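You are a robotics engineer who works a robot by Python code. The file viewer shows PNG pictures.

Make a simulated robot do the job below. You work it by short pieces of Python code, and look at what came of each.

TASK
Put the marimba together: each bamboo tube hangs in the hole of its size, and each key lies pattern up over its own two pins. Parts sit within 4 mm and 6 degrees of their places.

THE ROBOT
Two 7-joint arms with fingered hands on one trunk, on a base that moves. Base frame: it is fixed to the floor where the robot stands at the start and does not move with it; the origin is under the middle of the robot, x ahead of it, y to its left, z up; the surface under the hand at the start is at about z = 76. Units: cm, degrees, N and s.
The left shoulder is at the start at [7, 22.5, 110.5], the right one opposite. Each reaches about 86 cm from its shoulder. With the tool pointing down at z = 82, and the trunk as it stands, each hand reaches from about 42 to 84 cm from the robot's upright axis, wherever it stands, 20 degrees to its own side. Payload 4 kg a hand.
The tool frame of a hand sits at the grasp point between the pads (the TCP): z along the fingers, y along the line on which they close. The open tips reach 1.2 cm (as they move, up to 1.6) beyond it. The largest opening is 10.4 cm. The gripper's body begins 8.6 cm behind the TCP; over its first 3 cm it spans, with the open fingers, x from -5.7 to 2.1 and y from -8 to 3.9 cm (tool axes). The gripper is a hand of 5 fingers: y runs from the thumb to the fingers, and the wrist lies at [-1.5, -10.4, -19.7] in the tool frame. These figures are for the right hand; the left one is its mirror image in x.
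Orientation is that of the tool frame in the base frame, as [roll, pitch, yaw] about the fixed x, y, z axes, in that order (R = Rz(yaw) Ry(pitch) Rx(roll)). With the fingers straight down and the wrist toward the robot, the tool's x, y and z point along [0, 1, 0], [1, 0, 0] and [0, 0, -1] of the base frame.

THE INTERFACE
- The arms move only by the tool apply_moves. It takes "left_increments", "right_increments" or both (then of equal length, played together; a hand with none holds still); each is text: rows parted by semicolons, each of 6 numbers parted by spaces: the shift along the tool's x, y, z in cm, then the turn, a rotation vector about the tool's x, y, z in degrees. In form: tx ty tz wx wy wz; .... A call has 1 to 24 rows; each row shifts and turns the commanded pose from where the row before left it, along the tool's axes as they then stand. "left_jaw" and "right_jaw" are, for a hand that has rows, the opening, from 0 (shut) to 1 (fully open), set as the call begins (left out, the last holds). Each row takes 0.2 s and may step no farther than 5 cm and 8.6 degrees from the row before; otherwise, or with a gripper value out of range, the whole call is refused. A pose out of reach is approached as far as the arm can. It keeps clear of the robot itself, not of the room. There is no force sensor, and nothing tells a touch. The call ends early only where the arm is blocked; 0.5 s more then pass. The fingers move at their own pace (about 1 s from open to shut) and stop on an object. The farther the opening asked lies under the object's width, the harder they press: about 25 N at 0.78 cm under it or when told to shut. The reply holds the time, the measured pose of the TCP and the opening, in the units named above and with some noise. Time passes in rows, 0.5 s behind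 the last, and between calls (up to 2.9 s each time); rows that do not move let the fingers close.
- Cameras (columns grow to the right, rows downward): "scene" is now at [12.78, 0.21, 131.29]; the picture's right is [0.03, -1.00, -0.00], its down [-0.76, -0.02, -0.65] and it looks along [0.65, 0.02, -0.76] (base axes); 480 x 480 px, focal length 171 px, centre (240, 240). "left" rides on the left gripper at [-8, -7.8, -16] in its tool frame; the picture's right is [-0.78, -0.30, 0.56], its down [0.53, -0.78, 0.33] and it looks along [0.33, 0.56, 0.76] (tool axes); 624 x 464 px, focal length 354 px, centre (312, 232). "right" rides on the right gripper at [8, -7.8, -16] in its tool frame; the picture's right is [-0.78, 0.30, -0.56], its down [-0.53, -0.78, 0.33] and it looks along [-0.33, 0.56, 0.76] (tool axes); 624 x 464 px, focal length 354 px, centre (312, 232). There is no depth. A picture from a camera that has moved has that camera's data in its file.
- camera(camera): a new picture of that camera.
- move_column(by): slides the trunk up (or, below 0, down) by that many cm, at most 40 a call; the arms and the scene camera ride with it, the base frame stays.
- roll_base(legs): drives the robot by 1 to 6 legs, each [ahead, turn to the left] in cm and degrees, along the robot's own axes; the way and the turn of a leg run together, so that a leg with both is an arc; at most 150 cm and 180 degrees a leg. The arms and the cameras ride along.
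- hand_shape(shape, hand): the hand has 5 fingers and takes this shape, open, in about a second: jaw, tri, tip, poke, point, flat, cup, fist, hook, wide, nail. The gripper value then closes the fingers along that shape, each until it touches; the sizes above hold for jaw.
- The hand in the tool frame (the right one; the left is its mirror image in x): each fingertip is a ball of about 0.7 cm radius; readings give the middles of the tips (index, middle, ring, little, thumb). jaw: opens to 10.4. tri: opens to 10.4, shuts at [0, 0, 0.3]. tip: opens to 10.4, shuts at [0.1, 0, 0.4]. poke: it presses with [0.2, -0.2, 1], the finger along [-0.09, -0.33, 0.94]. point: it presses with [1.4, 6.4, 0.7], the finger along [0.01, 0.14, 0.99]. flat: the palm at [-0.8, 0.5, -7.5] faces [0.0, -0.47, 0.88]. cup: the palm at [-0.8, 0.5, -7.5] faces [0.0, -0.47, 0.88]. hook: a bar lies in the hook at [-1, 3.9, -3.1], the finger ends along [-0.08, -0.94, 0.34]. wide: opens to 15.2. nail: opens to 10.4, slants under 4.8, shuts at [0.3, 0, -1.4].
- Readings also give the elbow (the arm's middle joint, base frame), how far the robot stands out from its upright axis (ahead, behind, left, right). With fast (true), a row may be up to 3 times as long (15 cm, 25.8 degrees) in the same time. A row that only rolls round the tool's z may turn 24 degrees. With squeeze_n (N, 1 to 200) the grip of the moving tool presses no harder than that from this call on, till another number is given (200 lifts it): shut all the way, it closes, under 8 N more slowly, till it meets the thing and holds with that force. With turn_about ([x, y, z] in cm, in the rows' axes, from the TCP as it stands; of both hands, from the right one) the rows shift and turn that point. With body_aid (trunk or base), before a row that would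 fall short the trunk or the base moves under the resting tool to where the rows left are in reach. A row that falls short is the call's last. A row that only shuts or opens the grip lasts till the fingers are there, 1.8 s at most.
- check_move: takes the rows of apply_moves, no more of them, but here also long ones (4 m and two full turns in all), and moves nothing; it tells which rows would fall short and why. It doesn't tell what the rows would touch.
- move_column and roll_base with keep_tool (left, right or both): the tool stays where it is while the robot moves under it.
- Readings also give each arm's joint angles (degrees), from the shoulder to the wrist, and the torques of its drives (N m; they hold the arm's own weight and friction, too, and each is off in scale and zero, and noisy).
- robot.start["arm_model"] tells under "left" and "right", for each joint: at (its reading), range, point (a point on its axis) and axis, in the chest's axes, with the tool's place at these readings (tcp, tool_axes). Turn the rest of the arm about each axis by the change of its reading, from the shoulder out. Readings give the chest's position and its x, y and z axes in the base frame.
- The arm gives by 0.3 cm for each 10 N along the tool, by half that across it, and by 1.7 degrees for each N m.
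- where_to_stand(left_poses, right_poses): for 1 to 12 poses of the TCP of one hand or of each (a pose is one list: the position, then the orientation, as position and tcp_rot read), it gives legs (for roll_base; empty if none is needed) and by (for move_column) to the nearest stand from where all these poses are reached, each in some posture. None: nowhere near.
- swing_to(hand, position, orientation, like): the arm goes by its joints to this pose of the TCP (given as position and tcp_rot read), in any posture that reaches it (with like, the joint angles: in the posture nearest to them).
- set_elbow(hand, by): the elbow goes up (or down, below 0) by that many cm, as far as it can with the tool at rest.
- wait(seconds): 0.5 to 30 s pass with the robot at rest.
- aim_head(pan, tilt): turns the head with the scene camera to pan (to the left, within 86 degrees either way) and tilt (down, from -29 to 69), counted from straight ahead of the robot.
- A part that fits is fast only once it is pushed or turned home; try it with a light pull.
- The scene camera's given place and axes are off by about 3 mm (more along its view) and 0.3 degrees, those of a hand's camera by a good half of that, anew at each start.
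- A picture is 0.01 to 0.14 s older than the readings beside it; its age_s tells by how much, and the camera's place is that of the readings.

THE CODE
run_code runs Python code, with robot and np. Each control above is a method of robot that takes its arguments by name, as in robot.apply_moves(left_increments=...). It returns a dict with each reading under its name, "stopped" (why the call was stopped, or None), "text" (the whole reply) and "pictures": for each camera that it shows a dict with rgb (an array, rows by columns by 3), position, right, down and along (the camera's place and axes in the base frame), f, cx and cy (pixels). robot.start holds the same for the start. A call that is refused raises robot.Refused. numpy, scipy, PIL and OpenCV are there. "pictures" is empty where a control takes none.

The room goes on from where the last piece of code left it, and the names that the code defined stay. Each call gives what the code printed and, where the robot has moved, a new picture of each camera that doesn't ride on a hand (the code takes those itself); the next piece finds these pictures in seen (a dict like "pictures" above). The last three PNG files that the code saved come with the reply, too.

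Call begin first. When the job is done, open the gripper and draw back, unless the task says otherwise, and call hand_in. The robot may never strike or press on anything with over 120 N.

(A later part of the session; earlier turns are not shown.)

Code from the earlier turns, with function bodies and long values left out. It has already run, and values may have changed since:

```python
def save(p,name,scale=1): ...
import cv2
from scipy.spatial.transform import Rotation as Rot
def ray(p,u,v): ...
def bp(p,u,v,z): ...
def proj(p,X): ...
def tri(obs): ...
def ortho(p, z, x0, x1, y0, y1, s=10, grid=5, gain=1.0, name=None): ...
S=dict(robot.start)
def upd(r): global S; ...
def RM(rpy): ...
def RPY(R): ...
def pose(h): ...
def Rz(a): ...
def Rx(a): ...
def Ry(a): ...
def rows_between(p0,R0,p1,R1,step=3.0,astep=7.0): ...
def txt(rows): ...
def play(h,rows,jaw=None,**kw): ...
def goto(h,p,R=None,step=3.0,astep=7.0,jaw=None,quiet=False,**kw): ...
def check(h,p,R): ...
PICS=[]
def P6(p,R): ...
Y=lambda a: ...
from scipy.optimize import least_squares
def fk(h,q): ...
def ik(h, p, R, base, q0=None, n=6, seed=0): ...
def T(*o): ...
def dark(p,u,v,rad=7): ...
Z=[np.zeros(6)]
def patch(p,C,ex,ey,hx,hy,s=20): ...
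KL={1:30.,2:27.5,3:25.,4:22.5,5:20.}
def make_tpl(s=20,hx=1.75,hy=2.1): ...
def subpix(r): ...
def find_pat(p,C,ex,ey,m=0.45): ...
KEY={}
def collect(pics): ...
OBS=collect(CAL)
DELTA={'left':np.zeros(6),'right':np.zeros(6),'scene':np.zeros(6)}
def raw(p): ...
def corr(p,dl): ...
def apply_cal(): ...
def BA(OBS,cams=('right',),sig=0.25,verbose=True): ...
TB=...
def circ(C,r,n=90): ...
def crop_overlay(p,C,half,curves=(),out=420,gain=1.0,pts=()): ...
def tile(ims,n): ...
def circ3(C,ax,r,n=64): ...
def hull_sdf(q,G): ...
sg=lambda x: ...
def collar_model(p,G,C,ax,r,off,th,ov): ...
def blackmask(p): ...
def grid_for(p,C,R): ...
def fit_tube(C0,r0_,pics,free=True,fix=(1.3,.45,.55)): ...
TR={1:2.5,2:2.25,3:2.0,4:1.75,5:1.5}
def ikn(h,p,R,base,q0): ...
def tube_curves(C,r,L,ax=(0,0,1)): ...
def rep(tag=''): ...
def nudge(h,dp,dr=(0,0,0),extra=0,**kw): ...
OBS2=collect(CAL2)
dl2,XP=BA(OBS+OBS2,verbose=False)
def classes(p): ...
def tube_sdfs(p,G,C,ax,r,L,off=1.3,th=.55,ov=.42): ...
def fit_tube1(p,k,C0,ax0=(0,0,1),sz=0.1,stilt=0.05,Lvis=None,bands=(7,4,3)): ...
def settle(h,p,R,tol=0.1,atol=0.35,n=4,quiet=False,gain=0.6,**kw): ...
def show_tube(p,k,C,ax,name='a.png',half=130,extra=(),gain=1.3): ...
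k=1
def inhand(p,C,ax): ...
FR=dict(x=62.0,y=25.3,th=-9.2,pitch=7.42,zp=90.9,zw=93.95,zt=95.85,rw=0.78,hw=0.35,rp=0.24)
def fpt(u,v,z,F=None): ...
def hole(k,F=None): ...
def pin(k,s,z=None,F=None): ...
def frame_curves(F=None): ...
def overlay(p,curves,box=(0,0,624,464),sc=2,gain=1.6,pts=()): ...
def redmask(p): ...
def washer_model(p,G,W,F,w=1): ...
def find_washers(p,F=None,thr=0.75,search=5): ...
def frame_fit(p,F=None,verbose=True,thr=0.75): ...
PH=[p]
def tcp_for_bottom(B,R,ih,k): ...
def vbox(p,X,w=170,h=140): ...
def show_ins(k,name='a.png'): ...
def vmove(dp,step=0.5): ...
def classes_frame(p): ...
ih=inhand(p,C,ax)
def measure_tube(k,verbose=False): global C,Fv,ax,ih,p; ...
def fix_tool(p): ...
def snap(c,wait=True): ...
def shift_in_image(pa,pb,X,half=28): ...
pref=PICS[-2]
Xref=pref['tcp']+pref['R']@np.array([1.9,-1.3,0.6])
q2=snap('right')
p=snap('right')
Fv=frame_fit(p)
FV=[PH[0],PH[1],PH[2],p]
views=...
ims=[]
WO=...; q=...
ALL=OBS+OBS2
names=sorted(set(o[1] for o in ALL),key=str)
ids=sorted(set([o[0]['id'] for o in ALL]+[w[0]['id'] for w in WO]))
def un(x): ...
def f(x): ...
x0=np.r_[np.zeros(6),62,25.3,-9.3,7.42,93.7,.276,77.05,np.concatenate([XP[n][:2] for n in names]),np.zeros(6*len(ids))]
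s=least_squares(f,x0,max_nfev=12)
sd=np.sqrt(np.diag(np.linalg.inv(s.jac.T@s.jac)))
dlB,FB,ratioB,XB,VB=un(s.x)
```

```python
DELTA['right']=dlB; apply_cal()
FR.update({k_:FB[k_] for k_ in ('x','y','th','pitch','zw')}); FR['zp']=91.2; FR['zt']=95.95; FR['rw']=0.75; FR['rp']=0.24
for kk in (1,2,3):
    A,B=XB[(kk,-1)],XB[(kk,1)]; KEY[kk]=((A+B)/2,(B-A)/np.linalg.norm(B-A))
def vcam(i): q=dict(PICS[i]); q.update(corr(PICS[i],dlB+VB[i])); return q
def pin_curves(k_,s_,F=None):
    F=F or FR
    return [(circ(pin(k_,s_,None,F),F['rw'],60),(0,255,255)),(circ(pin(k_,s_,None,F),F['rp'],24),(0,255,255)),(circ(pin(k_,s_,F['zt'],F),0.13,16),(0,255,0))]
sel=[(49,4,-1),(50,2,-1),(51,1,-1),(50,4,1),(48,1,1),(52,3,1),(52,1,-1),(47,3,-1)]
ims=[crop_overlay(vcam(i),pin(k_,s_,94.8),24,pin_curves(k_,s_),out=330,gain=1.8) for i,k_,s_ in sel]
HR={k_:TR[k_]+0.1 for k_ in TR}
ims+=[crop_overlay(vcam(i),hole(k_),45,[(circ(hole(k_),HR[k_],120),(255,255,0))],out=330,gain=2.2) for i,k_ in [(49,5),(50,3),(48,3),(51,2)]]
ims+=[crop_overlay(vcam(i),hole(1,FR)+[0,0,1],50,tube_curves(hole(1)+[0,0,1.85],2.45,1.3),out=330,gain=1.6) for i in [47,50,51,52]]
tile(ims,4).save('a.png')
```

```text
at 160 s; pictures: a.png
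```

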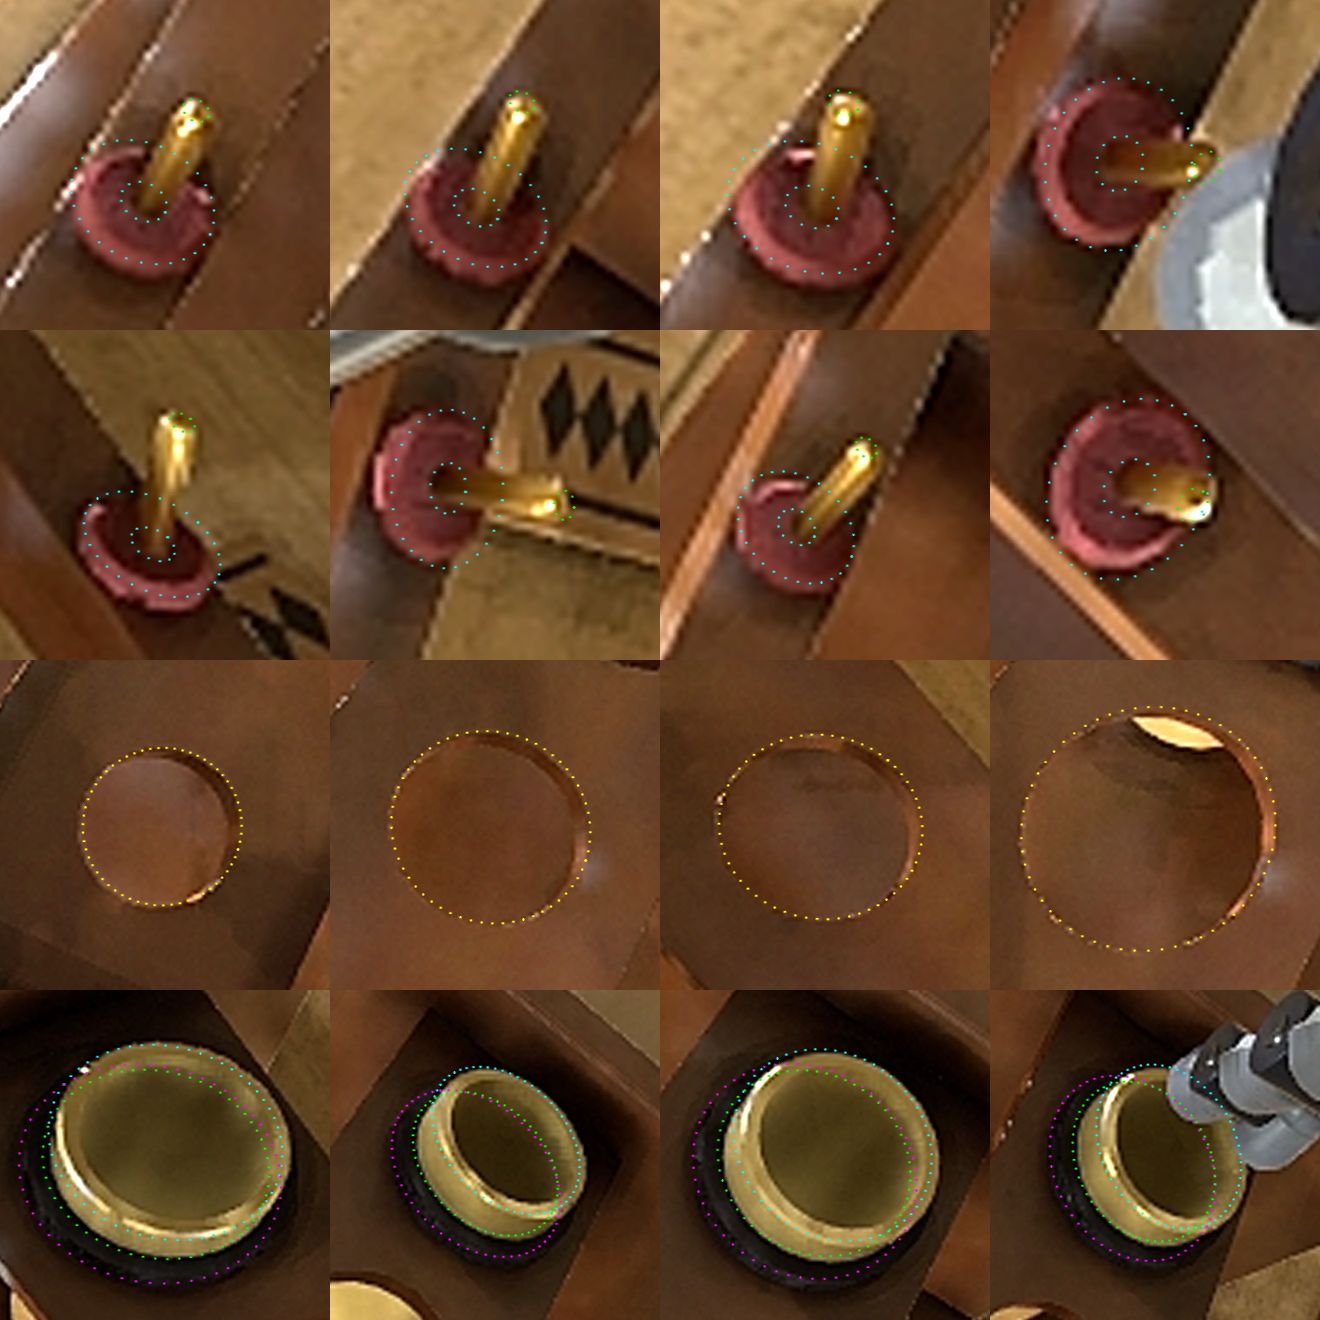

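```python
FR['zp']=91.15; FR['zt']=95.9; FR['rp']=0.22; FR['rw']=0.73; FR['hw']=0.3
TV={1:[2,7,8,9,16,17,19,23,24,25,29],2:[2,7,9,16,18,19,25,26,28],3:[9,18,19,26],4:[8,7],5:[2,7,8,9,17,18,24,25,26,29]}
for kk in TB:
    x,e=fit_tube(TB[kk],TR[kk]+.05,[vcam(i) if i in VB else PICS[i] for i in TV[kk]],free=False,fix=(1.3,.55,.37)); print(kk,x,e); TB[kk]=x[:3]
def to_A():
    x,y,h=S['robot x, y, heading']
    r=upd(robot.roll_base(legs=[[-14,-h]])); print(S['robot x, y, heading'],S['stands out'])
def to_B():
    x,y,h=S['robot x, y, heading']
    r=upd(robot.roll_base(legs=[[14,35-h]])); print(S['robot x, y, heading'],S['stands out'])
goto('right',[62,26,106],Y(45))
to_A()
print(pose('right')[0],S['right_tcp_rot'])
```

```text
1 [ 63.72 -19.77  89.11   2.54] 0.07020676671437656
2 [ 47.54 -15.53  87.03   2.3 ] 0.10355812969800413
3 [44.23 -2.89 85.04  2.06] 0.10423322372063008
4 [ 36.6  -36.25  83.34   1.79] 0.10082544596343031
5 [ 50.18 -34.95  81.66   1.55] 0.07740145469028421
right at [ 61.96  25.96 105.91] err [-0.04 -0.04 -0.09] rot err [ 0.28 -0.14 -0.3 ] gap 9.64
[-0.24, -0.02, -0.3] [60.1, 27.0, 59.4, 50.1]
[ 52.18 -11.47 105.97] [179.8, 0.1, 98.8]
at 167 s; pictures: scene
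```

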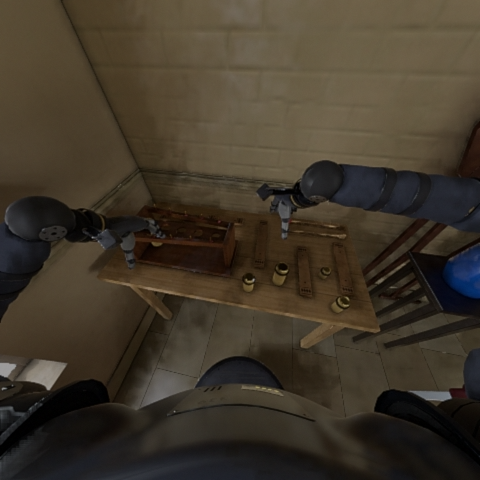

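```python
from scipy.ndimage import map_coordinates
TL={1:13.0,2:10.95,3:8.95,4:7.2,5:5.5}
TR={1:2.46,2:2.22,3:1.98,4:1.74,5:1.5}
def tube_hulls(p,C,ax,r,L,off=1.3,th=.55,ov=.47):
    return [proj(p,np.vstack([circ3(C-ax*(off+.1),ax,r+ov),circ3(C-ax*(off+th-.05),ax,r+ov)])),
     proj(p,np.vstack([circ3(C-ax*off,ax,r),circ3(C-.12*ax,ax,r),circ3(C,ax,r-.12)])),
     proj(p,np.vstack([circ3(C-ax*off,ax,r),circ3(C-ax*(L-.15),ax,r),circ3(C-ax*L,ax,r-.15)]))]
def hull_samples(q,ds=2.0):
    h=q[cv2.convexHull(q.astype(np.float32),returnPoints=False).ravel()]; h=np.vstack([h,h[:1]])
    s=np.r_[0,np.cumsum(np.linalg.norm(np.diff(h,axis=0),axis=1))]; t=np.arange(0,s[-1],ds)
    P_=np.stack([np.interp(t,s,h[:,0]),np.interp(t,s,h[:,1])],1)
    e=np.roll(P_,-1,0)-np.roll(P_,1,0); n=np.stack([e[:,1],-e[:,0]],1); n/=np.linalg.norm(n,axis=1)[:,None]
    if (P_[0]-P_.mean(0))@n[0]<0: n=-n
    return P_,n
def edge_search(img,P_,n,pol,rng):
    t=np.arange(-rng-.5,rng+.51,.25); Q=P_[:,None]+t[None,:,None]*n[:,None]
    v=map_coordinates(img,[Q[...,1]-.5,Q[...,0]-.5],order=1,mode='nearest')
    g=-pol*(v[:,4:]-v[:,:-4]); tt=t[2:-2]
    j=np.argmax(g*(1-0.25*(tt/rng)**2),1); st=g[np.arange(len(j)),j]
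    off=np.zeros(len(j))
    for i in range(len(j)):
        a_,b_=max(0,j[i]-3),min(len(tt),j[i]+4); w=np.clip(g[i,a_:b_]-.5*st[i],1e-6,None); off[i]=(w*tt[a_:b_]).sum()/w.sum()
    return P_+off[:,None]*n,st
def fit_tube2(p,k,C0,ax0=(0,0,1),sz=0.1,stilt=0.05,rngs=(5,3,2),L=None):
    F=classes(p)[2]; r=TR[k]; L=L or TL[k]; ax0=np.array(ax0,float)
    img=np.sqrt(cv2.GaussianBlur(p['rgb'][...,1].astype(np.float32),(0,0),0.7)+8)
    def un(x): return x[:3],Rot.from_rotvec(np.radians([x[3],x[4],0])).as_matrix()@ax0
    x=np.r_[C0,0,0]
    for rng in rngs:
        H=tube_hulls(p,*un(x),r,L); E=[]
        for i,pol in enumerate((-1,1,1)):
            P_,n=hull_samples(H[i]); m=(P_[:,0]>5)&(P_[:,0]<618)&(P_[:,1]>5)&(P_[:,1]<458); P_,n=P_[m],n[m]
            m=~F[P_[:,1].astype(int),P_[:,0].astype(int)]
            if i!=1: m&=hull_sdf(H[1],P_)>3
            if i==2: m&=hull_sdf(H[0],P_)>3
            if m.sum()==0: E.append((np.zeros((0,2)),np.zeros(0))); continue
            e,st=edge_search(img,P_[m],n[m],pol,rng); ok=st>0.25; E.append((e[ok],np.clip(st[ok]/0.9,0,1)))
        def f(x):
            H=tube_hulls(p,*un(x),r,L)
            return np.concatenate([hull_sdf(H[i],E[i][0])*E[i][1]/0.7 for i in range(3) if len(E[i][0])]+[[(x[2]-C0[2])/sz*3],x[3:]/stilt*3])
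        def g(x):
            v=f(x); d=v[:-3]; return np.r_[np.sign(d)*np.sqrt(np.log1p(d*d)),v[-3:]]
        s=least_squares(g,x,x_scale=[.1,.1,.1,.5,.5],max_nfev=25); x=s.x
    C,ax=un(x); p['edges']=np.vstack([e[0] for e in E])
    return C,ax,float(np.median(np.abs(f(x)[:-3]))*.7)
for q in PH[:3]+[PICS[i] for i in range(PH[2]['id']+1,PH[2]['id']+2)]:
    Fq=frame_fit(q,verbose=False)
    C,ax,e=fit_tube2(q,1,q['tcp']+q['R']@np.array([0,-.3,-.1]),q['R']@np.array([.03,0,-1]),sz=0.1,stilt=3)
    print(q['id'],inhand(q,C,ax),round(e,2),C-ax*TL[1]-hole(1,Fq))
k=2; Rg=Y(15)
print(check('right',TB[k]+[0,0,0],Rg))
goto('right',TB[k]+[0,0,6],Rg,jaw=(2*TR[k]+2.0)/10.4)
goto('right',TB[k]+[0,0,1.7],Rg,step=1.5)
p=snap('right'); C,ax,e=fit_tube2(p,k,TB[k],sz=0.12); print(C,e,'rel',C-p['tcp'])
show_tube(p,k,C,ax)
```

```text
35 (array([ 0.14, -0.27, -0.13]), array([ 0.04, -0.  , -1.  ])) 0.27 [ -0.14 -11.54   8.16]
36 (array([ 0.16, -0.29, -0.12]), array([ 0.03,  0.  , -1.  ])) 0.27 [-0.11  0.1   6.73]
37 (array([ 0.14, -0.24, -0.16]), array([ 0.03,  0.01, -1.  ])) 0.28 [-0.03  0.18  1.77]
38 (array([ 0.14, -0.23, -0.16]), array([ 0.03,  0.01, -1.  ])) 0.28 [-0.07  0.04  0.24]
every row is in reach
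right fingertips at the last pose, as now bent (base frame): [[53.0, -13.1, 86.7], [53.5, -14.8, 86.6], [47.5, -18.0, 92.6], [47.6, -19.2, 93.2], [41.8, -17.0, 86.9]]
right at [ 47.48 -15.53  93.09] err [-0.06  0.    0.06] rot err [-0.26 -0.17 -0.3 ] gap 6.51
right at [ 47.5  -15.36  88.55] err [-0.04  0.17 -0.18] rot err [0.31 0.39 0.3 ] gap 6.51
[ 47.41 -15.45  87.2 ] 0.39347283837020086 rel [-0.08 -0.1  -1.45]
at 172 s; pictures: scene, a.png
```

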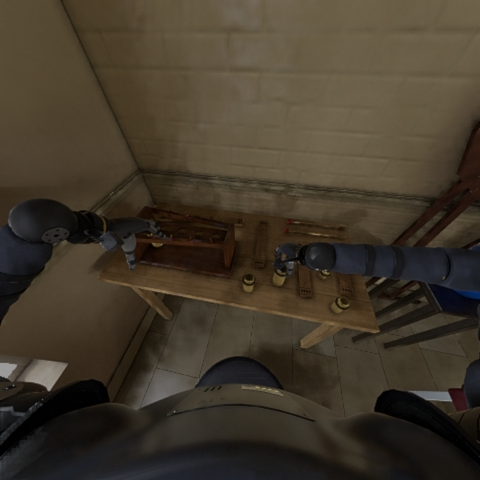

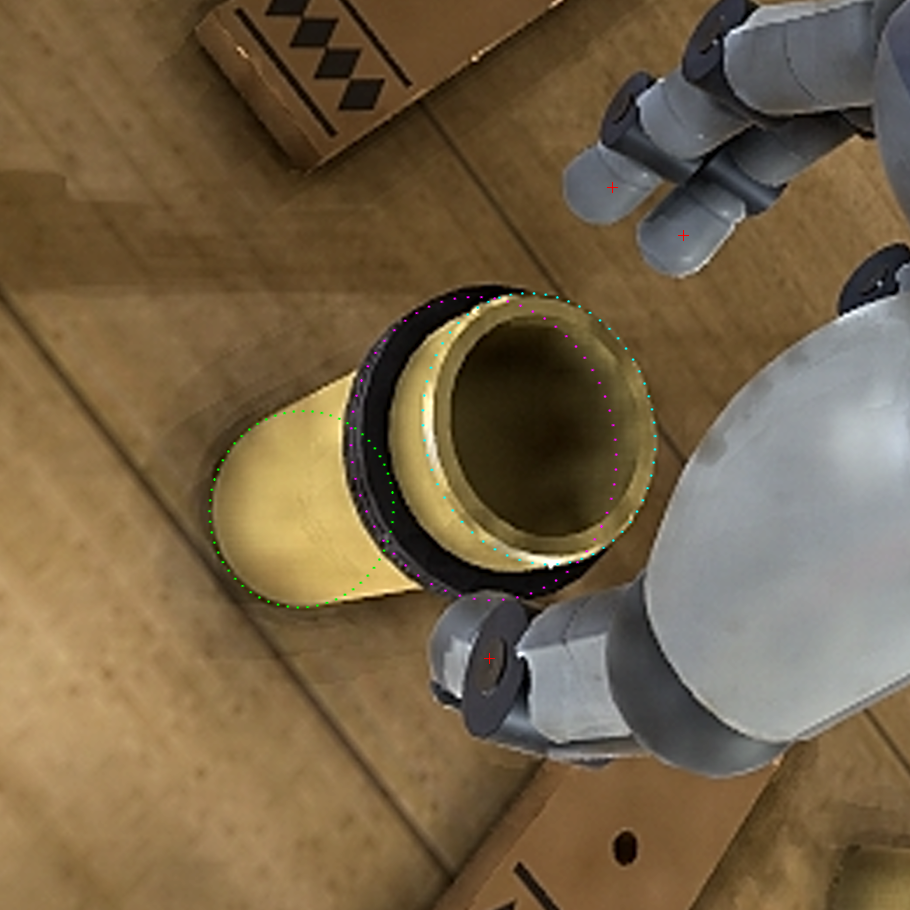

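```python
IH0=np.array([0.08,-0.1,-0.15])
def grasp_tube(k):
    global p,C,ax,ih
    vmove(C-p['tcp']-p['R']@IH0,0.5)
    play('right',Z,jaw=(2*TR[k]+0.7)/10.4)
    p=snap('right'); C,ax,e=fit_tube2(p,k,C,sz=0.12); ih=inhand(p,C,ax); print('before close',ih[0],round(e,2),p['tcp'])
    dv=p['R']@(ih[0]-IH0)
    if np.linalg.norm(dv)>0.5: print('TOO FAR OFF'); show_tube(p,k,C,ax); return False
    if np.linalg.norm(dv)>0.12: vmove(dv)
    play('right',Z,jaw=0.0,squeeze_n=10); print('gap',S['right_finger_gap'])
    vmove([0,0,3],0.6)
    p=snap('right'); C,ax,e=fit_tube2(p,k,p['tcp']+p['R']@IH0,sz=0.2,stilt=3); ih=inhand(p,C,ax); print('lifted',ih,round(e,2),S['right_finger_gap'])
    show_tube(p,k,C,ax,'b.png')
    return abs(ih[0][2]-IH0[2])<0.5 and S['right_finger_gap']>2*TR[k]-1.2
def measure_tube(k,verbose=False):
    global ih,p,Fv,C,ax
    p=snap('right')
    try: Fv=frame_fit(p,verbose=verbose)
    except Exception as ex: Fv=dict(FR); print('no washers')
    C,ax,e=fit_tube2(p,k,p['tcp']+p['R']@ih[0],p['R']@ih[1],sz=0.08,stilt=4); ih=inhand(p,C,ax)
    d_=C-ax*TL[k]-hole(k,Fv)
    print('inhand',ih[0],ih[1],round(e,2),'bottom-hole',d_,'ax',ax,'tcp',p['tcp'],'gap',S['right_finger_gap'])
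    return d_
def carry_tube(k,yaw):
    zc=99+TL[k]
    vmove([0,0,zc-pose('right')[0][2]],1.5)
    W=hole(k); rel=Rz(-35)@(W-[13.2,4.0,0])
    goto('right',[rel[0],rel[1],zc],Y(yaw-35),step=2,astep=5)
    to_B()
    d_=measure_tube(k,True)
    vmove(np.r_[-d_[:2],0],1); vmove([0,0,2.0-d_[2]],1)
    d_=measure_tube(k,True); show_ins(k)
    return d_
if grasp_tube(2): d_=carry_tube(2,15)
```

```text
before close [ 0.07 -0.17 -0.21] 0.34 [ 47.63 -15.46  87.04]
gap 3.72
lifted (array([ 0.11, -0.17, -0.37]), array([-0.  ,  0.01, -1.  ])) 0.2 3.79
right at [ 57.54  -5.32 109.94] err [ 0.23 -0.25 -0.01] rot err [-0.01 -0.32 -0.  ] gap 3.79
[13.16, 4.15, 34.7] [63.5, 27.0, 59.4, 38.5]
frame [ 0.09 -0.02 -0.16 -0.22] [(1, -1, 0.94), (1, 1, 0.84), (2, -1, 0.89), (4, 1, 0.87)] res px [ 0.02  0.19  0.66 -0.18 -0.36  0.1   0.05 -0.3 ]
inhand [ 0.13 -0.2  -0.39] [ 0.  0. -1.] 0.21 bottom-hole [-0.15  0.45  8.44] ax [0. 0. 1.] tcp [ 63.25  33.1  109.94] gap 3.89
frame [-0.   -0.11 -0.21 -0.11] [(1, -1, 0.96), (1, 1, 0.87), (2, -1, 0.88), (4, 1, 0.9)] res px [ 0.07  0.11  1.09 -0.56 -0.18  0.3  -0.24 -0.27]
inhand [ 0.12 -0.24 -0.41] [ 0.   -0.01 -1.  ] 0.22 bottom-hole [0.   0.02 2.04] ax [-0.01  0.    1.  ] tcp [ 63.25  32.58 103.62] gap 3.76
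at 190 s; pictures: scene, b.png, a.png
```

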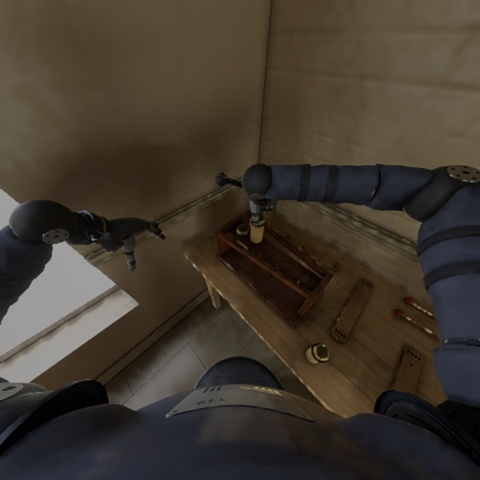

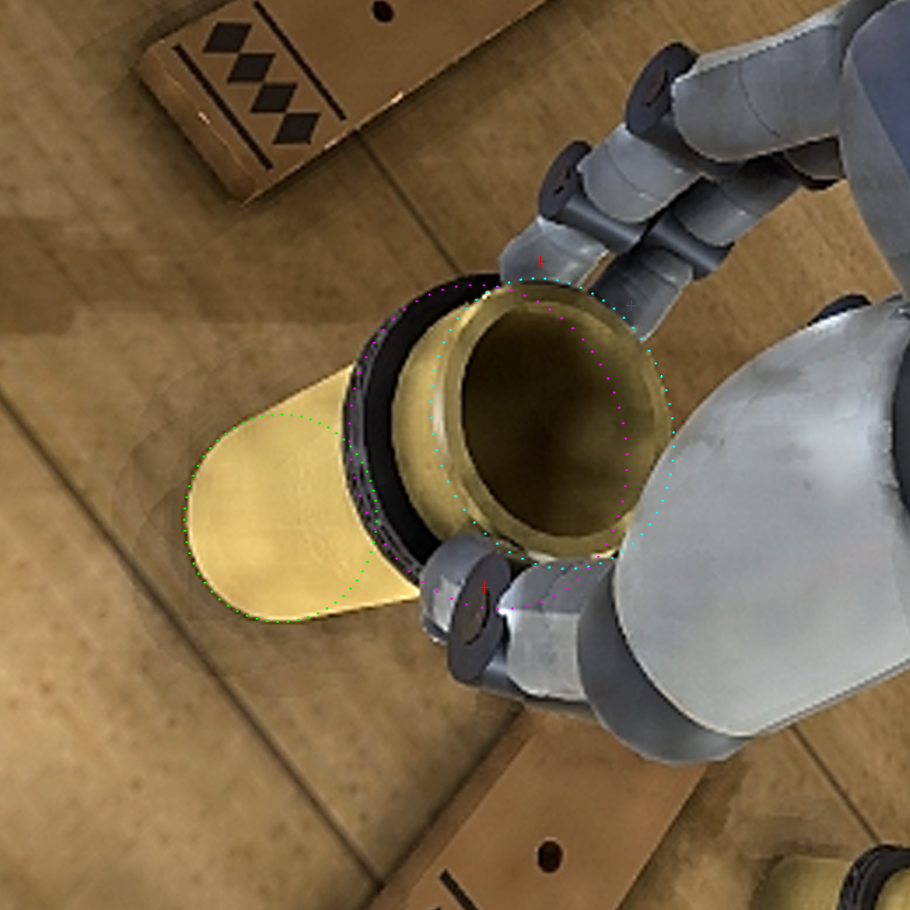

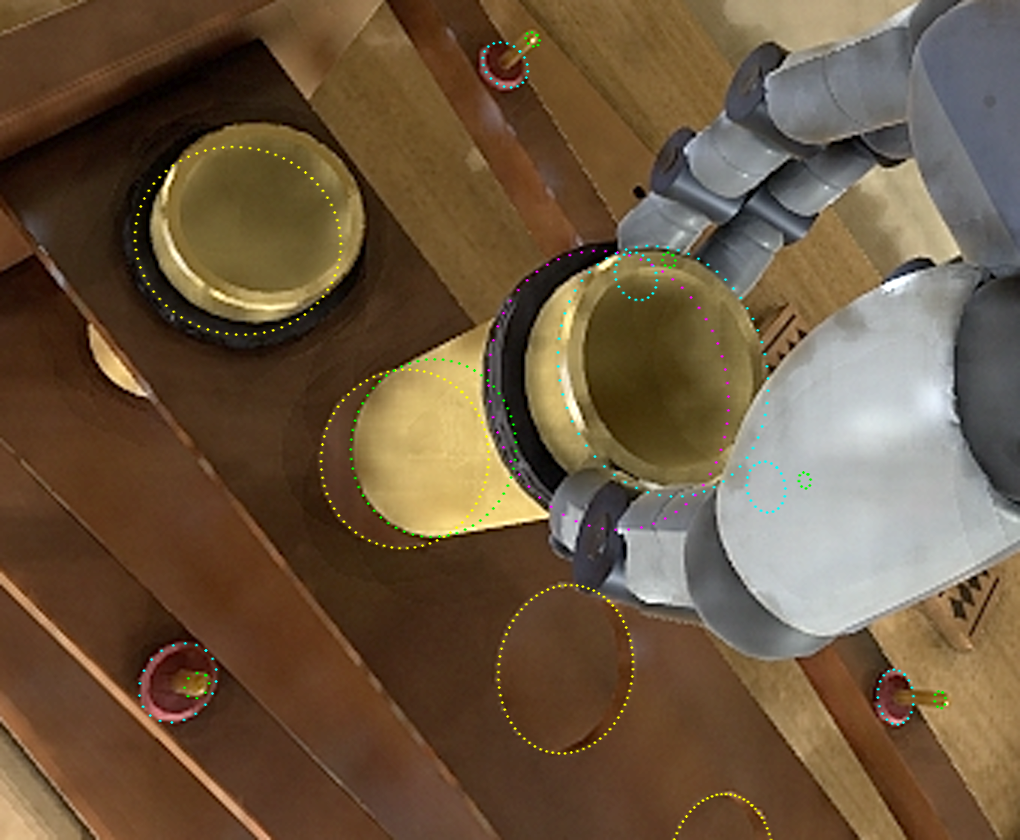

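```python
def enter_tube(k,d_):
    global pref,Xref,zleft,p
    vmove([-d_[0],-d_[1],0.7-d_[2]],0.4); d_=measure_tube(k)
    for i in range(2):
        if np.linalg.norm(d_[:2])>0.07:
            vmove([-d_[0],-d_[1],0],0.4); d_=measure_tube(k)
    if np.linalg.norm(d_[:2])>0.13: show_ins(k); print('not aligned'); return False
    show_ins(k,'b.png')
    pref=p; Xref=pref['tcp']+pref['R']@(ih[0]+np.array([.75*TR[k],-.45*TR[k],0.7]))
    z0=d_[2]
    vmove([0,0,-z0-0.6],0.25); q=snap('right'); sh=shift_in_image(pref,q,Xref,22); print(sh,q['tcp'],S['right_finger_gap'])
    p=q; overlay(q,[],vbox(q,hole(k)),3).save('a.png')
    zleft=TL[k]-1.85-0.6
    return np.linalg.norm(sh[:2])<1.0
print(enter_tube(2,d_))
```

```text
inhand [ 0.12 -0.26 -0.44] [ 0.   -0.01 -1.  ] 0.22 bottom-hole [0.14 0.01 0.61] ax [-0.01 -0.    1.  ] tcp [ 63.3   32.68 102.09] gap 3.75
inhand [ 0.16 -0.27 -0.46] [ 0.   -0.01 -1.  ] 0.21 bottom-hole [0.01 0.09 0.59] ax [-0.01 -0.    1.  ] tcp [ 63.32  32.68 102.04] gap 3.76
inhand [ 0.13 -0.26 -0.48] [ 0.   -0.01 -1.  ] 0.22 bottom-hole [ 0.01 -0.05  0.75] ax [-0.01 -0.    1.  ] tcp [ 63.42  32.44 102.2 ] gap 3.75
[ 0.09 -0.12  0.98] [ 63.33  32.5  100.65] 3.75
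True
at 197 s; pictures: scene, b.png, a.png
```

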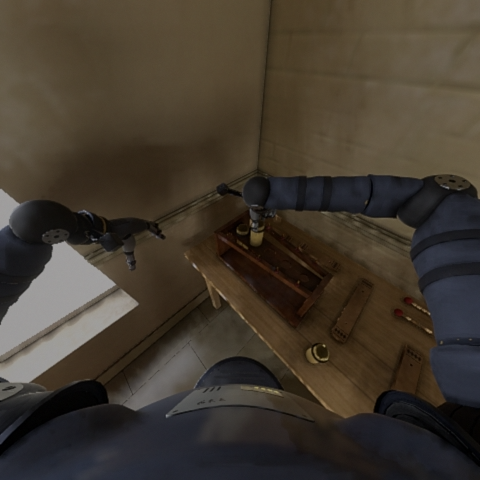

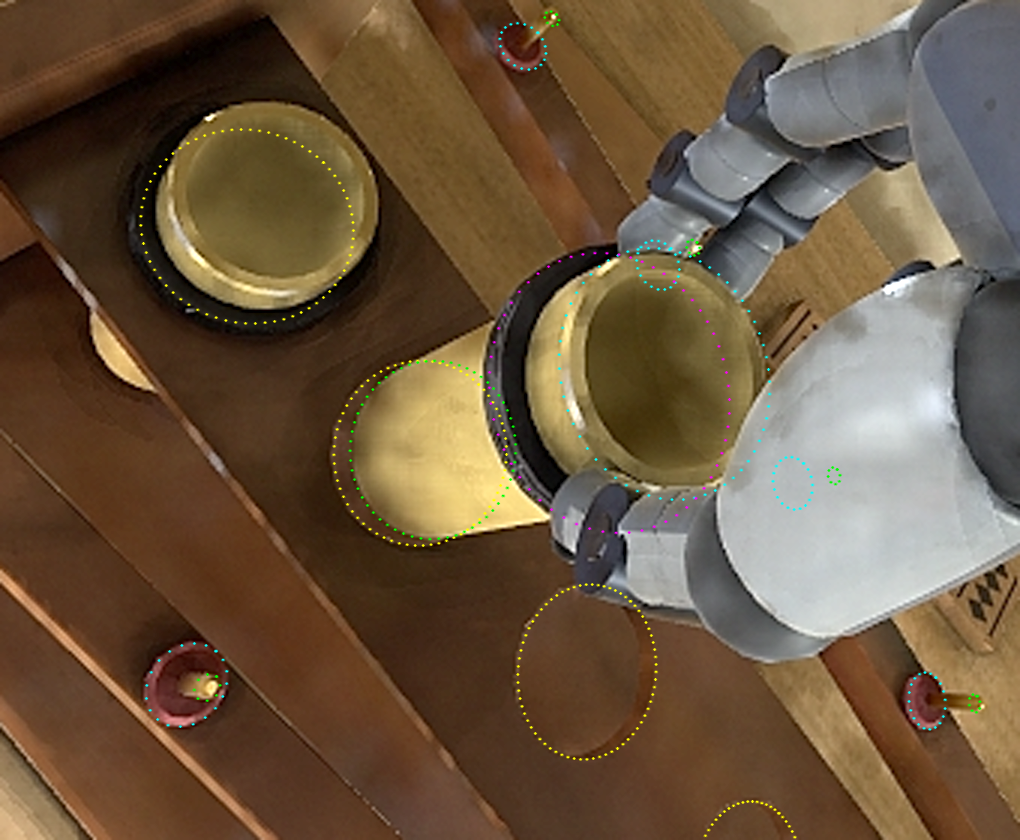

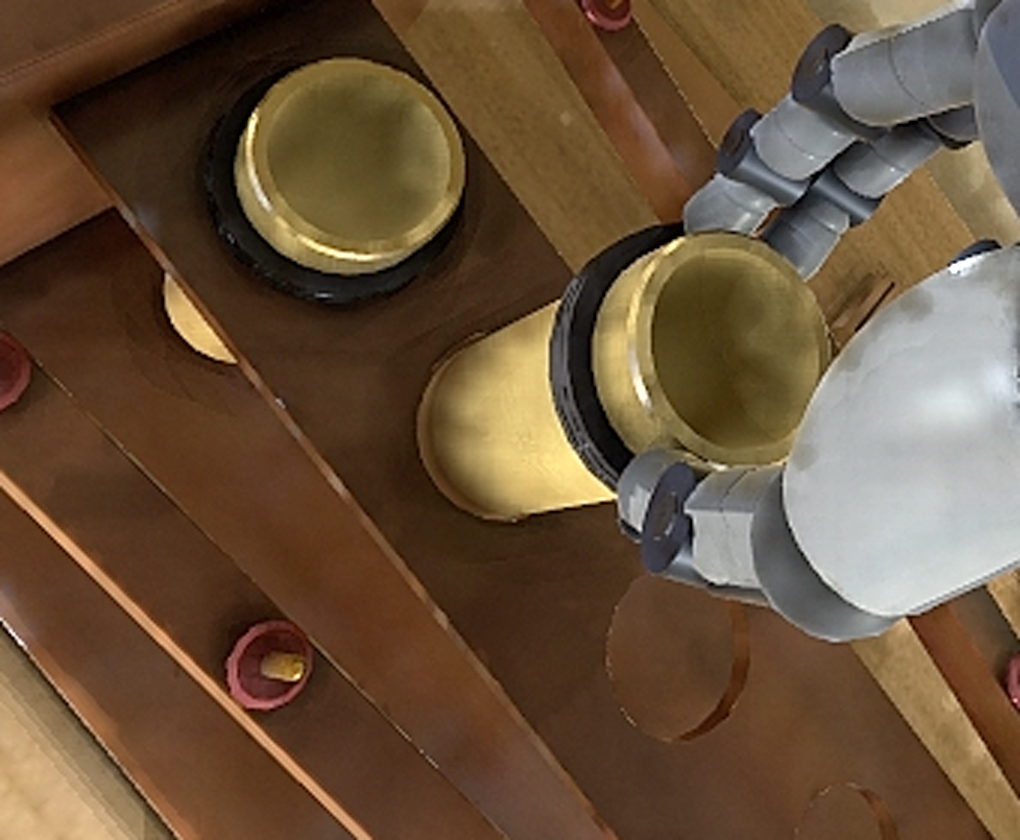

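```python
def finish_tube(k):
    global p,Fv
    zf=93.05+ih[0][2]+0.15
    lat=-ax[:2]/ax[2]
    n=2 if zleft>3 else 1
    for i in range(n):
        z=(p['tcp'][2]+p['tcp_read'][2])/2
        dz=(z-zf)/(n-i)
        vmove(np.r_[lat*dz,-dz],0.4); p=snap('right'); sh=shift_in_image(pref,p,Xref,22)
        print(sh,p['tcp'],p['tcp_read'],S['right_finger_gap'])
        if np.linalg.norm(sh[:2])>2.5 and sh[2]>0.6: print('SLIP?'); overlay(p,[],vbox(p,hole(k)),3).save('a.png'); return False
    q=p
    play('right',Z,jaw=(2*TR[k]+0.9)/10.4); print(S['right_finger_gap'])
    q2=snap('right')
    vmove([0,0,3],0.75); vmove([0,0,7],2)
    p=snap('right'); Fv=frame_fit(p)
    tile([crop_overlay(x,hole(k)+[0,0,1],110,out=500,gain=1.6) for x in (q,q2)],2).save('b.png')
    overlay(p,frame_curves(Fv)+tube_curves(hole(k,Fv)+[0,0,1.85],TR[k],1.3),vbox(p,hole(k),200,160),3).save('a.png')
    return True
finish_tube(2)
```

```text
[-0.21 -0.01  0.94] [63.25 32.39 96.89] [63.32 32.53 96.83] 3.77
[ 0.06 -0.56  0.89] [63.27 32.79 92.83] [63.23 32.68 92.78] 3.69
5.4
frame [ 0.12  0.05 -0.16 -0.1 ] [(1, -1, 0.93), (1, 1, 0.9), (2, -1, 0.88), (2, 1, 0.93), (4, 1, 0.9)] res px [ 0.01  0.06  1.32 -0.01 -0.21  0.36  0.17 -0.27 -0.3  -0.34]
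at 208 s; pictures: scene, b.png, a.png
```

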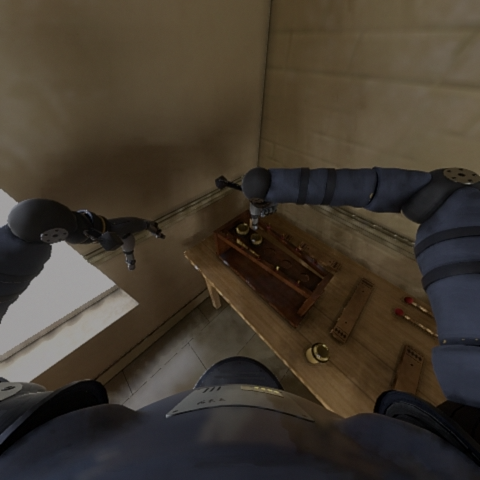

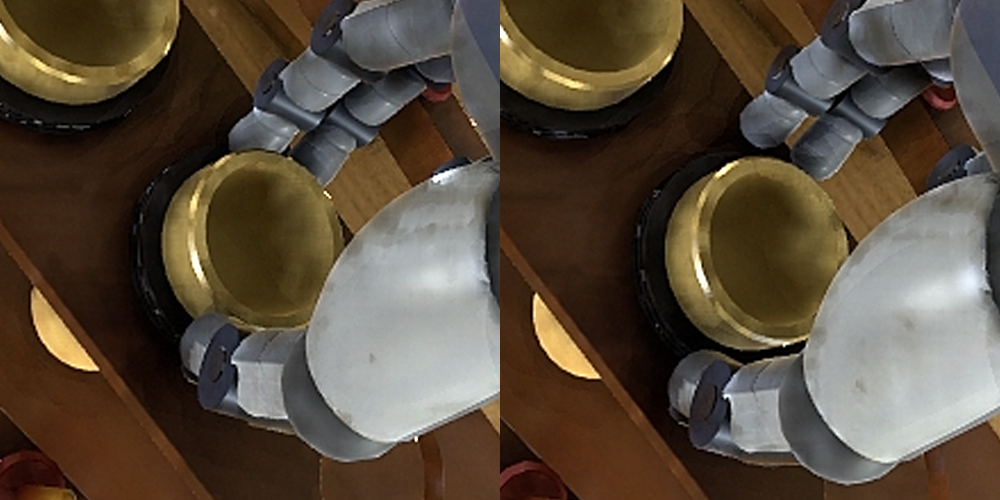

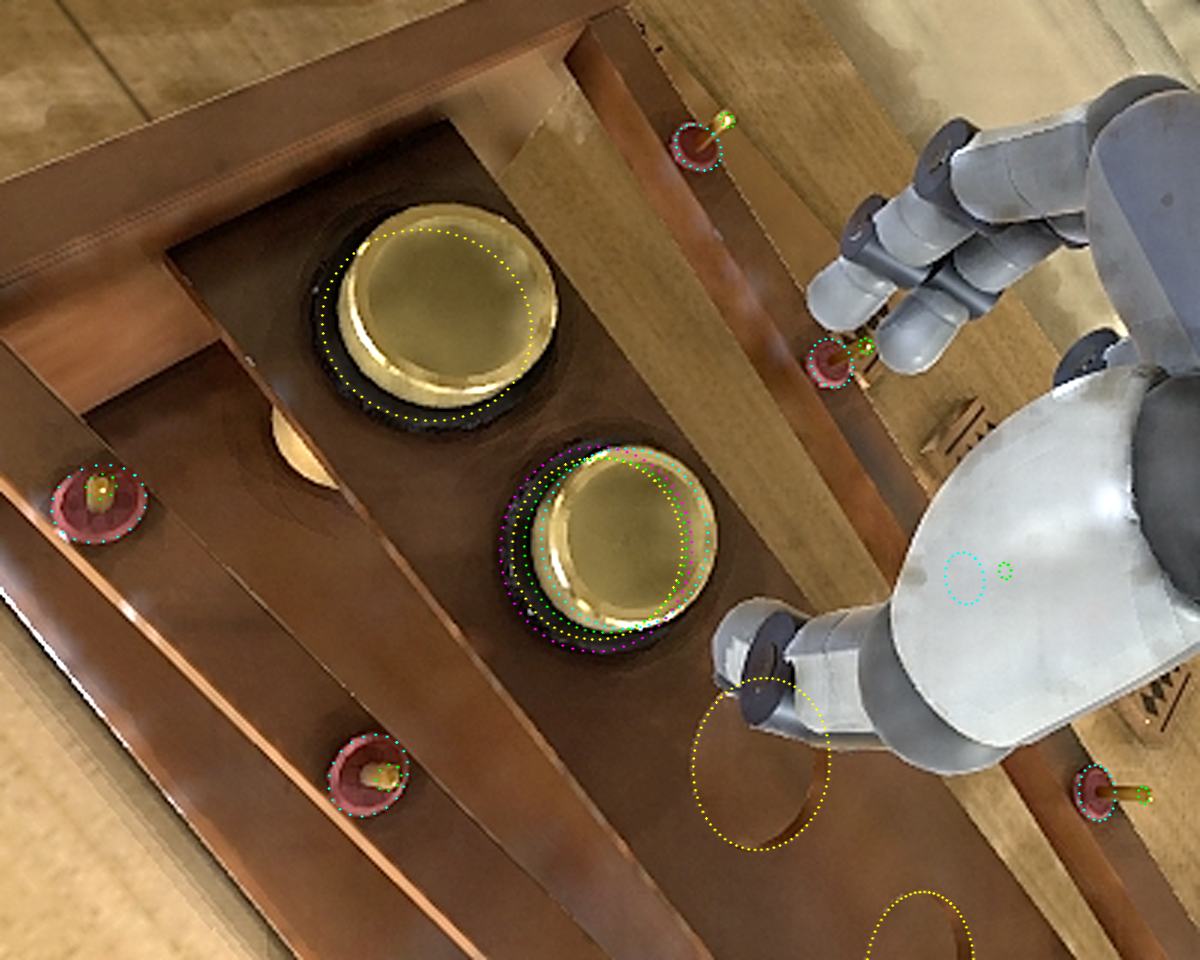

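```python
def hover_tube(k,yaw):
    global p,C,ax
    Rg=Y(yaw)
    z=max(pose('right')[0][2],TB[k][2]+8)
    t=check('right',np.r_[TB[k][:2],z],Rg); print(t[:200])
    goto('right',np.r_[TB[k][:2],z],Rg,jaw=(2*TR[k]+2.0)/10.4)
    t=check('right',TB[k],Rg); print(t[:200])
    goto('right',TB[k]+[0,0,5],Rg)
    goto('right',TB[k]+[0,0,1.8],Rg,step=1.2)
    p=snap('right'); C,ax,e=fit_tube2(p,k,TB[k],sz=0.12); print(C,e,'rel',C-p['tcp'],S['right_joint angles'],S['right_elbow'])
    show_tube(p,k,C,ax)
goto('right',[62,26,104],Y(40))
to_A()
hover_tube(3,12)
```

```text
right at [ 62.1   26.24 103.86] err [ 0.1   0.24 -0.14] rot err [-0.23 -0.19  0.1 ] gap 5.4
[-0.34, -0.54, 0.5] [59.6, 27.0, 59.4, 48.6]
every row is in reach
right fingertips at the last pose, as now bent (base frame): [[47.4, -1.4, 103.6], [47.7, -3.2, 103.6], [44.1, -5.6, 109.5], [44.2, -6.7, 110.2], [40.8, -3.7, 103.7]]
right at [ 44.16  -2.84 103.96] err [-0.07  0.05 -0.06] rot err [-0.1  -0.02 -0.1 ] gap 5.89
every row is in reach
right fingertips at the last pose, as now bent (base frame): [[47.6, -1.4, 84.7], [48.1, -3.0, 84.7], [44.1, -5.6, 90.6], [44.3, -6.7, 91.3], [40.6, -3.8, 84.8]]
right at [44.46 -3.03 90.11] err [ 0.23 -0.14  0.07] rot err [-0.02  0.1  -0.1 ] gap 5.92
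right at [44.   -2.91 86.76] err [-0.23 -0.02 -0.08] rot err [-0.02  0.1  -0.1 ] gap 5.92
[44.15 -2.72 85.16] 0.26453371491286504 rel [ 0.11  0.04 -1.59] [80.6, 27.0, -111.5, 120.6, 30.2, -74.4, 98.1] [36.88, -35.92, 116.17]
at 216 s; pictures: scene, a.png
```

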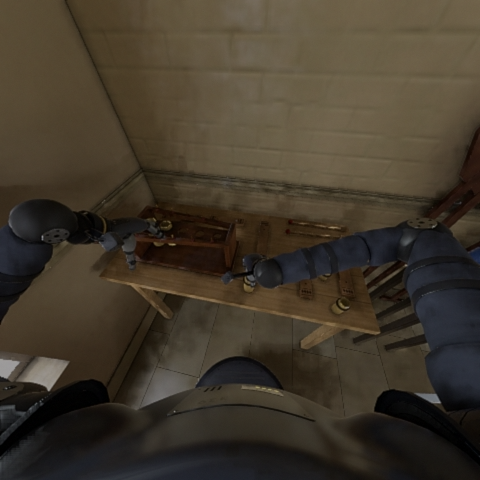

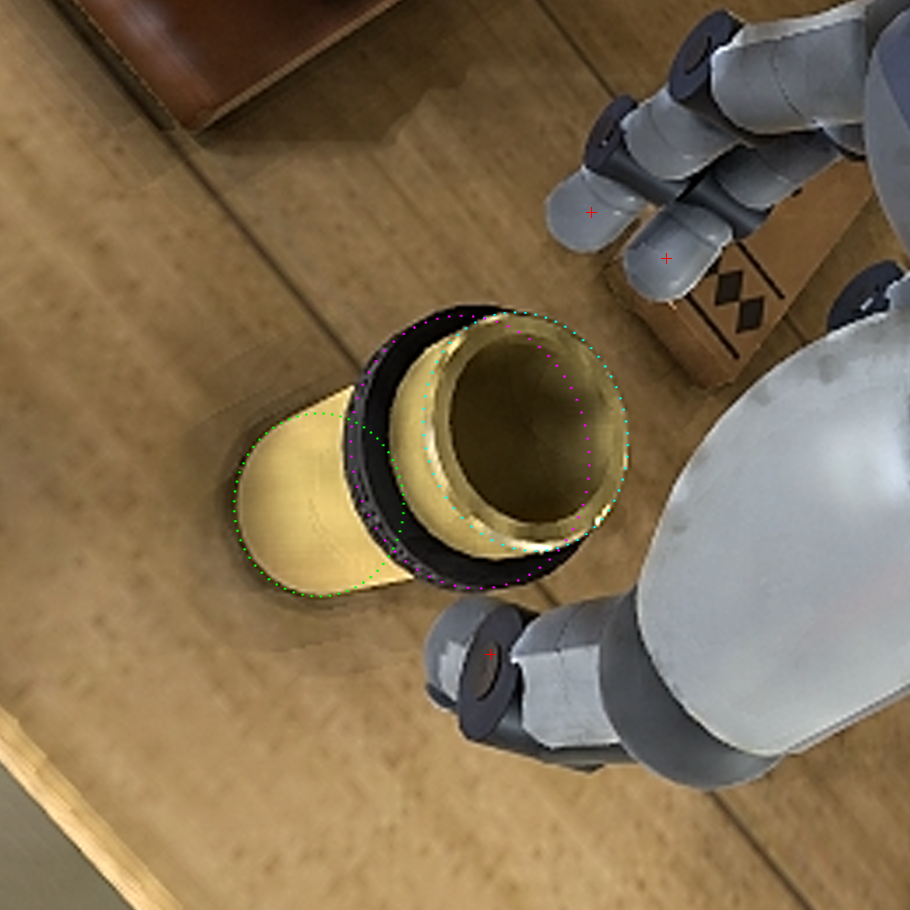

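```python
k=3
if grasp_tube(3): d_=carry_tube(3,12); print(S['right_joint angles'])
```

```text
before close [ 0.11 -0.04 -0.16] 0.28 [43.96 -2.9  85.07]
gap 3.34
lifted (array([ 0.15, -0.22, -0.24]), array([ 0.01,  0.02, -1.  ])) 0.21 3.18
right at [ 52.36 -10.46 108.16] err [ 0.19 -0.13  0.21] rot err [-0.09  0.04  0.1 ] gap 3.18
[13.16, 4.18, 35.4] [57.8, 27.0, 59.4, 44.4]
frame [-0.1  -0.07  0.08 -0.22] [(1, 1, 0.88), (2, -1, 0.89), (2, 1, 0.9), (3, -1, 0.93), (5, 1, 0.93)] res px [ 0.76 -0.01 -0.05  0.14  0.68 -0.56 -0.36  0.53 -0.26 -0.59]
inhand [ 0.11 -0.25 -0.26] [ 0.05  0.   -1.  ] 0.18 bottom-hole [-0.28  0.1   8.45] ax [-0.01  0.05  1.  ] tcp [ 61.67  25.86 108.06] gap 3.34
frame [ 0.06 -0.09 -0.06 -0.19] [(1, 1, 0.86), (2, -1, 0.9), (2, 1, 0.93), (3, -1, 0.94), (5, 1, 0.91)] res px [ 0.77 -0.02 -0.01  0.23  0.44 -0.54 -0.44  0.38 -0.22 -1.52]
inhand [ 0.13 -0.26 -0.29] [ 0.03  0.   -1.  ] 0.18 bottom-hole [-0.12  0.1   2.  ] ax [-0.01  0.03  1.  ] tcp [ 62.03  25.7  101.62] gap 3.29
[98.2, 31.5, -100.7, 114.2, 58.3, -91.9, 107.0]
at 233 s; pictures: scene, b.png, a.png
```

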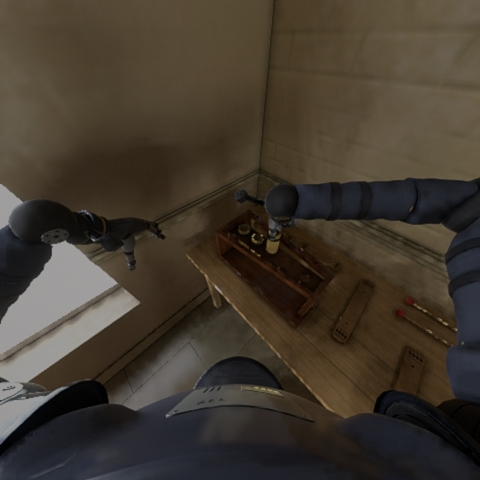

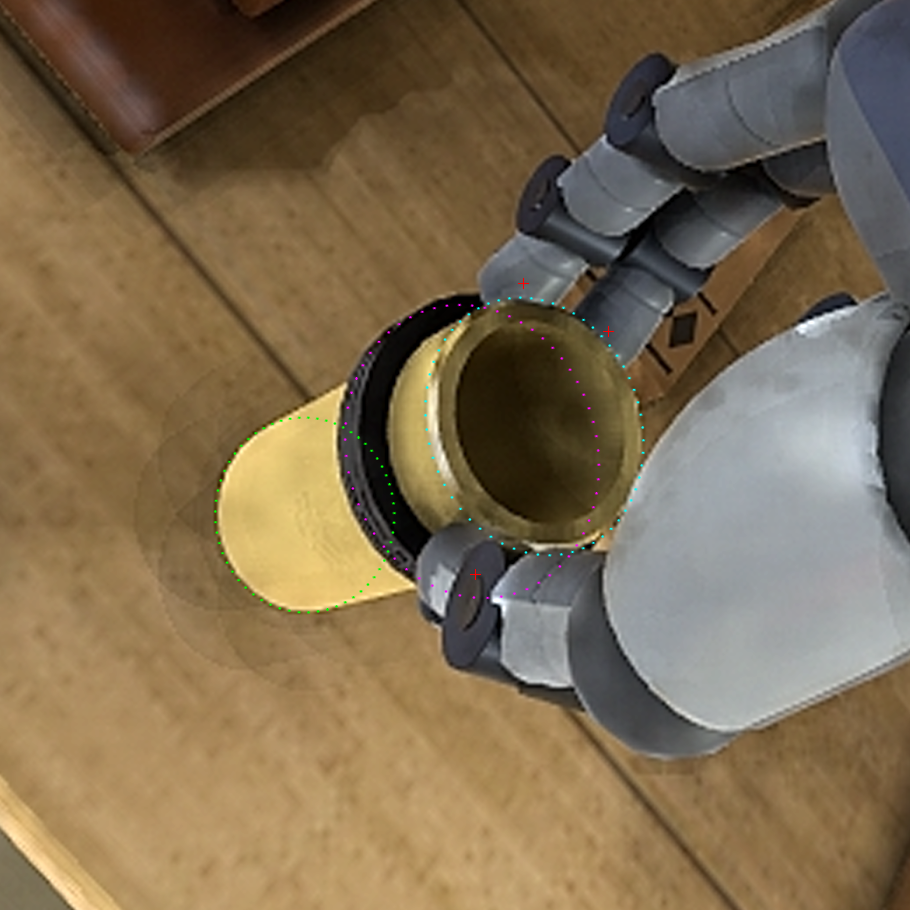

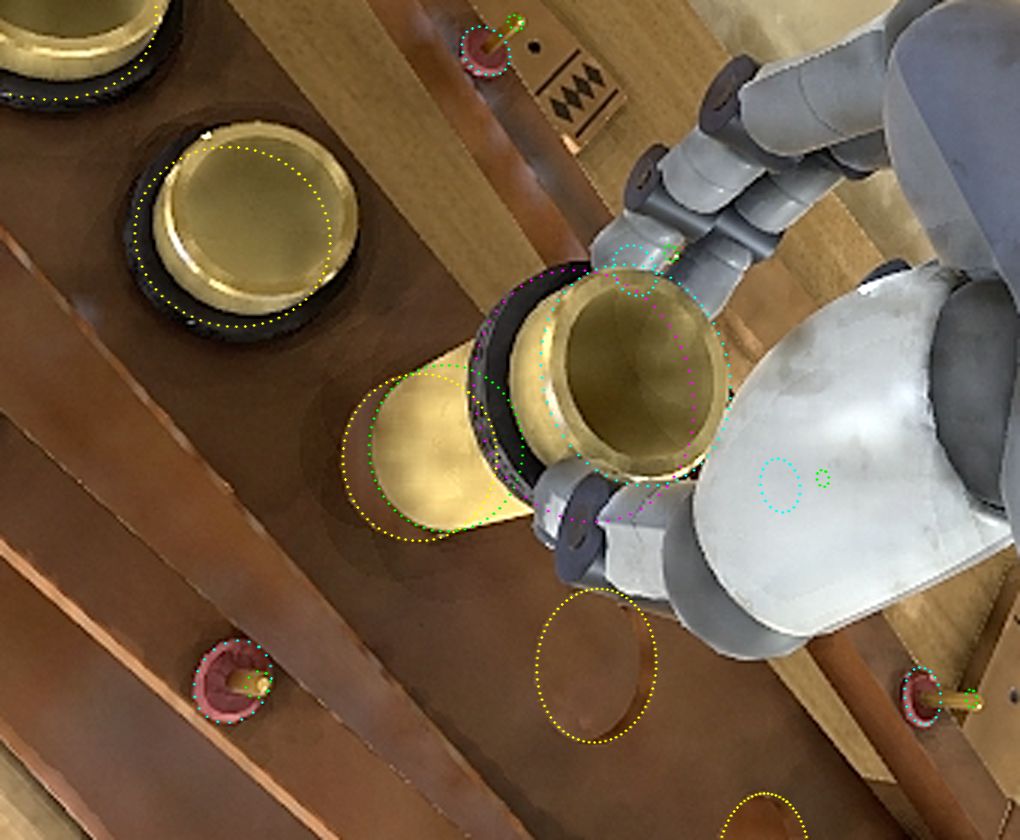

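```python
ok=enter_tube(3,d_); print(ok)
if ok:
    overlay(p,[],vbox(p,hole(k)),3).save('c.png')
    finish_tube(3)
```

```text
inhand [ 0.14 -0.27 -0.31] [ 0.03 -0.   -1.  ] 0.22 bottom-hole [ 0.08 -0.01  0.62] ax [-0.01  0.03  1.  ] tcp [ 62.26  25.72 100.07] gap 3.29
inhand [ 0.16 -0.25 -0.32] [ 0.04  0.01 -1.  ] 0.25 bottom-hole [-0.03 -0.1   0.72] ax [-0.    0.04  1.  ] tcp [ 62.23  25.61 100.25] gap 3.23
inhand [ 0.16 -0.26 -0.33] [ 0.04  0.   -1.  ] 0.23 bottom-hole [-0.01  0.07  0.7 ] ax [-0.    0.04  1.  ] tcp [ 62.04  25.81 100.24] gap 3.23
[ 0.03 -0.    0.99] [62.15 25.91 99.06] 3.23
True
[-0.65 -1.    0.91] [62.19 25.65 95.86] [62.23 25.66 95.89] 3.22
[ 0.86 -0.17  0.81] [62.19 25.48 92.97] [62.15 25.46 92.99] 3.23
4.87
frame [-0.   -0.02 -0.11 -0.21] [(1, 1, 0.89), (2, -1, 0.9), (2, 1, 0.88), (3, -1, 0.94), (3, 1, 0.9), (5, 1, 0.93)] res px [ 0.93 -0.19  0.02  0.29  0.6   0.1  -0.49  0.36 -0.16 -0.66 -0.11 -0.71]
at 250 s; pictures: scene, c.png, b.png, a.png
```

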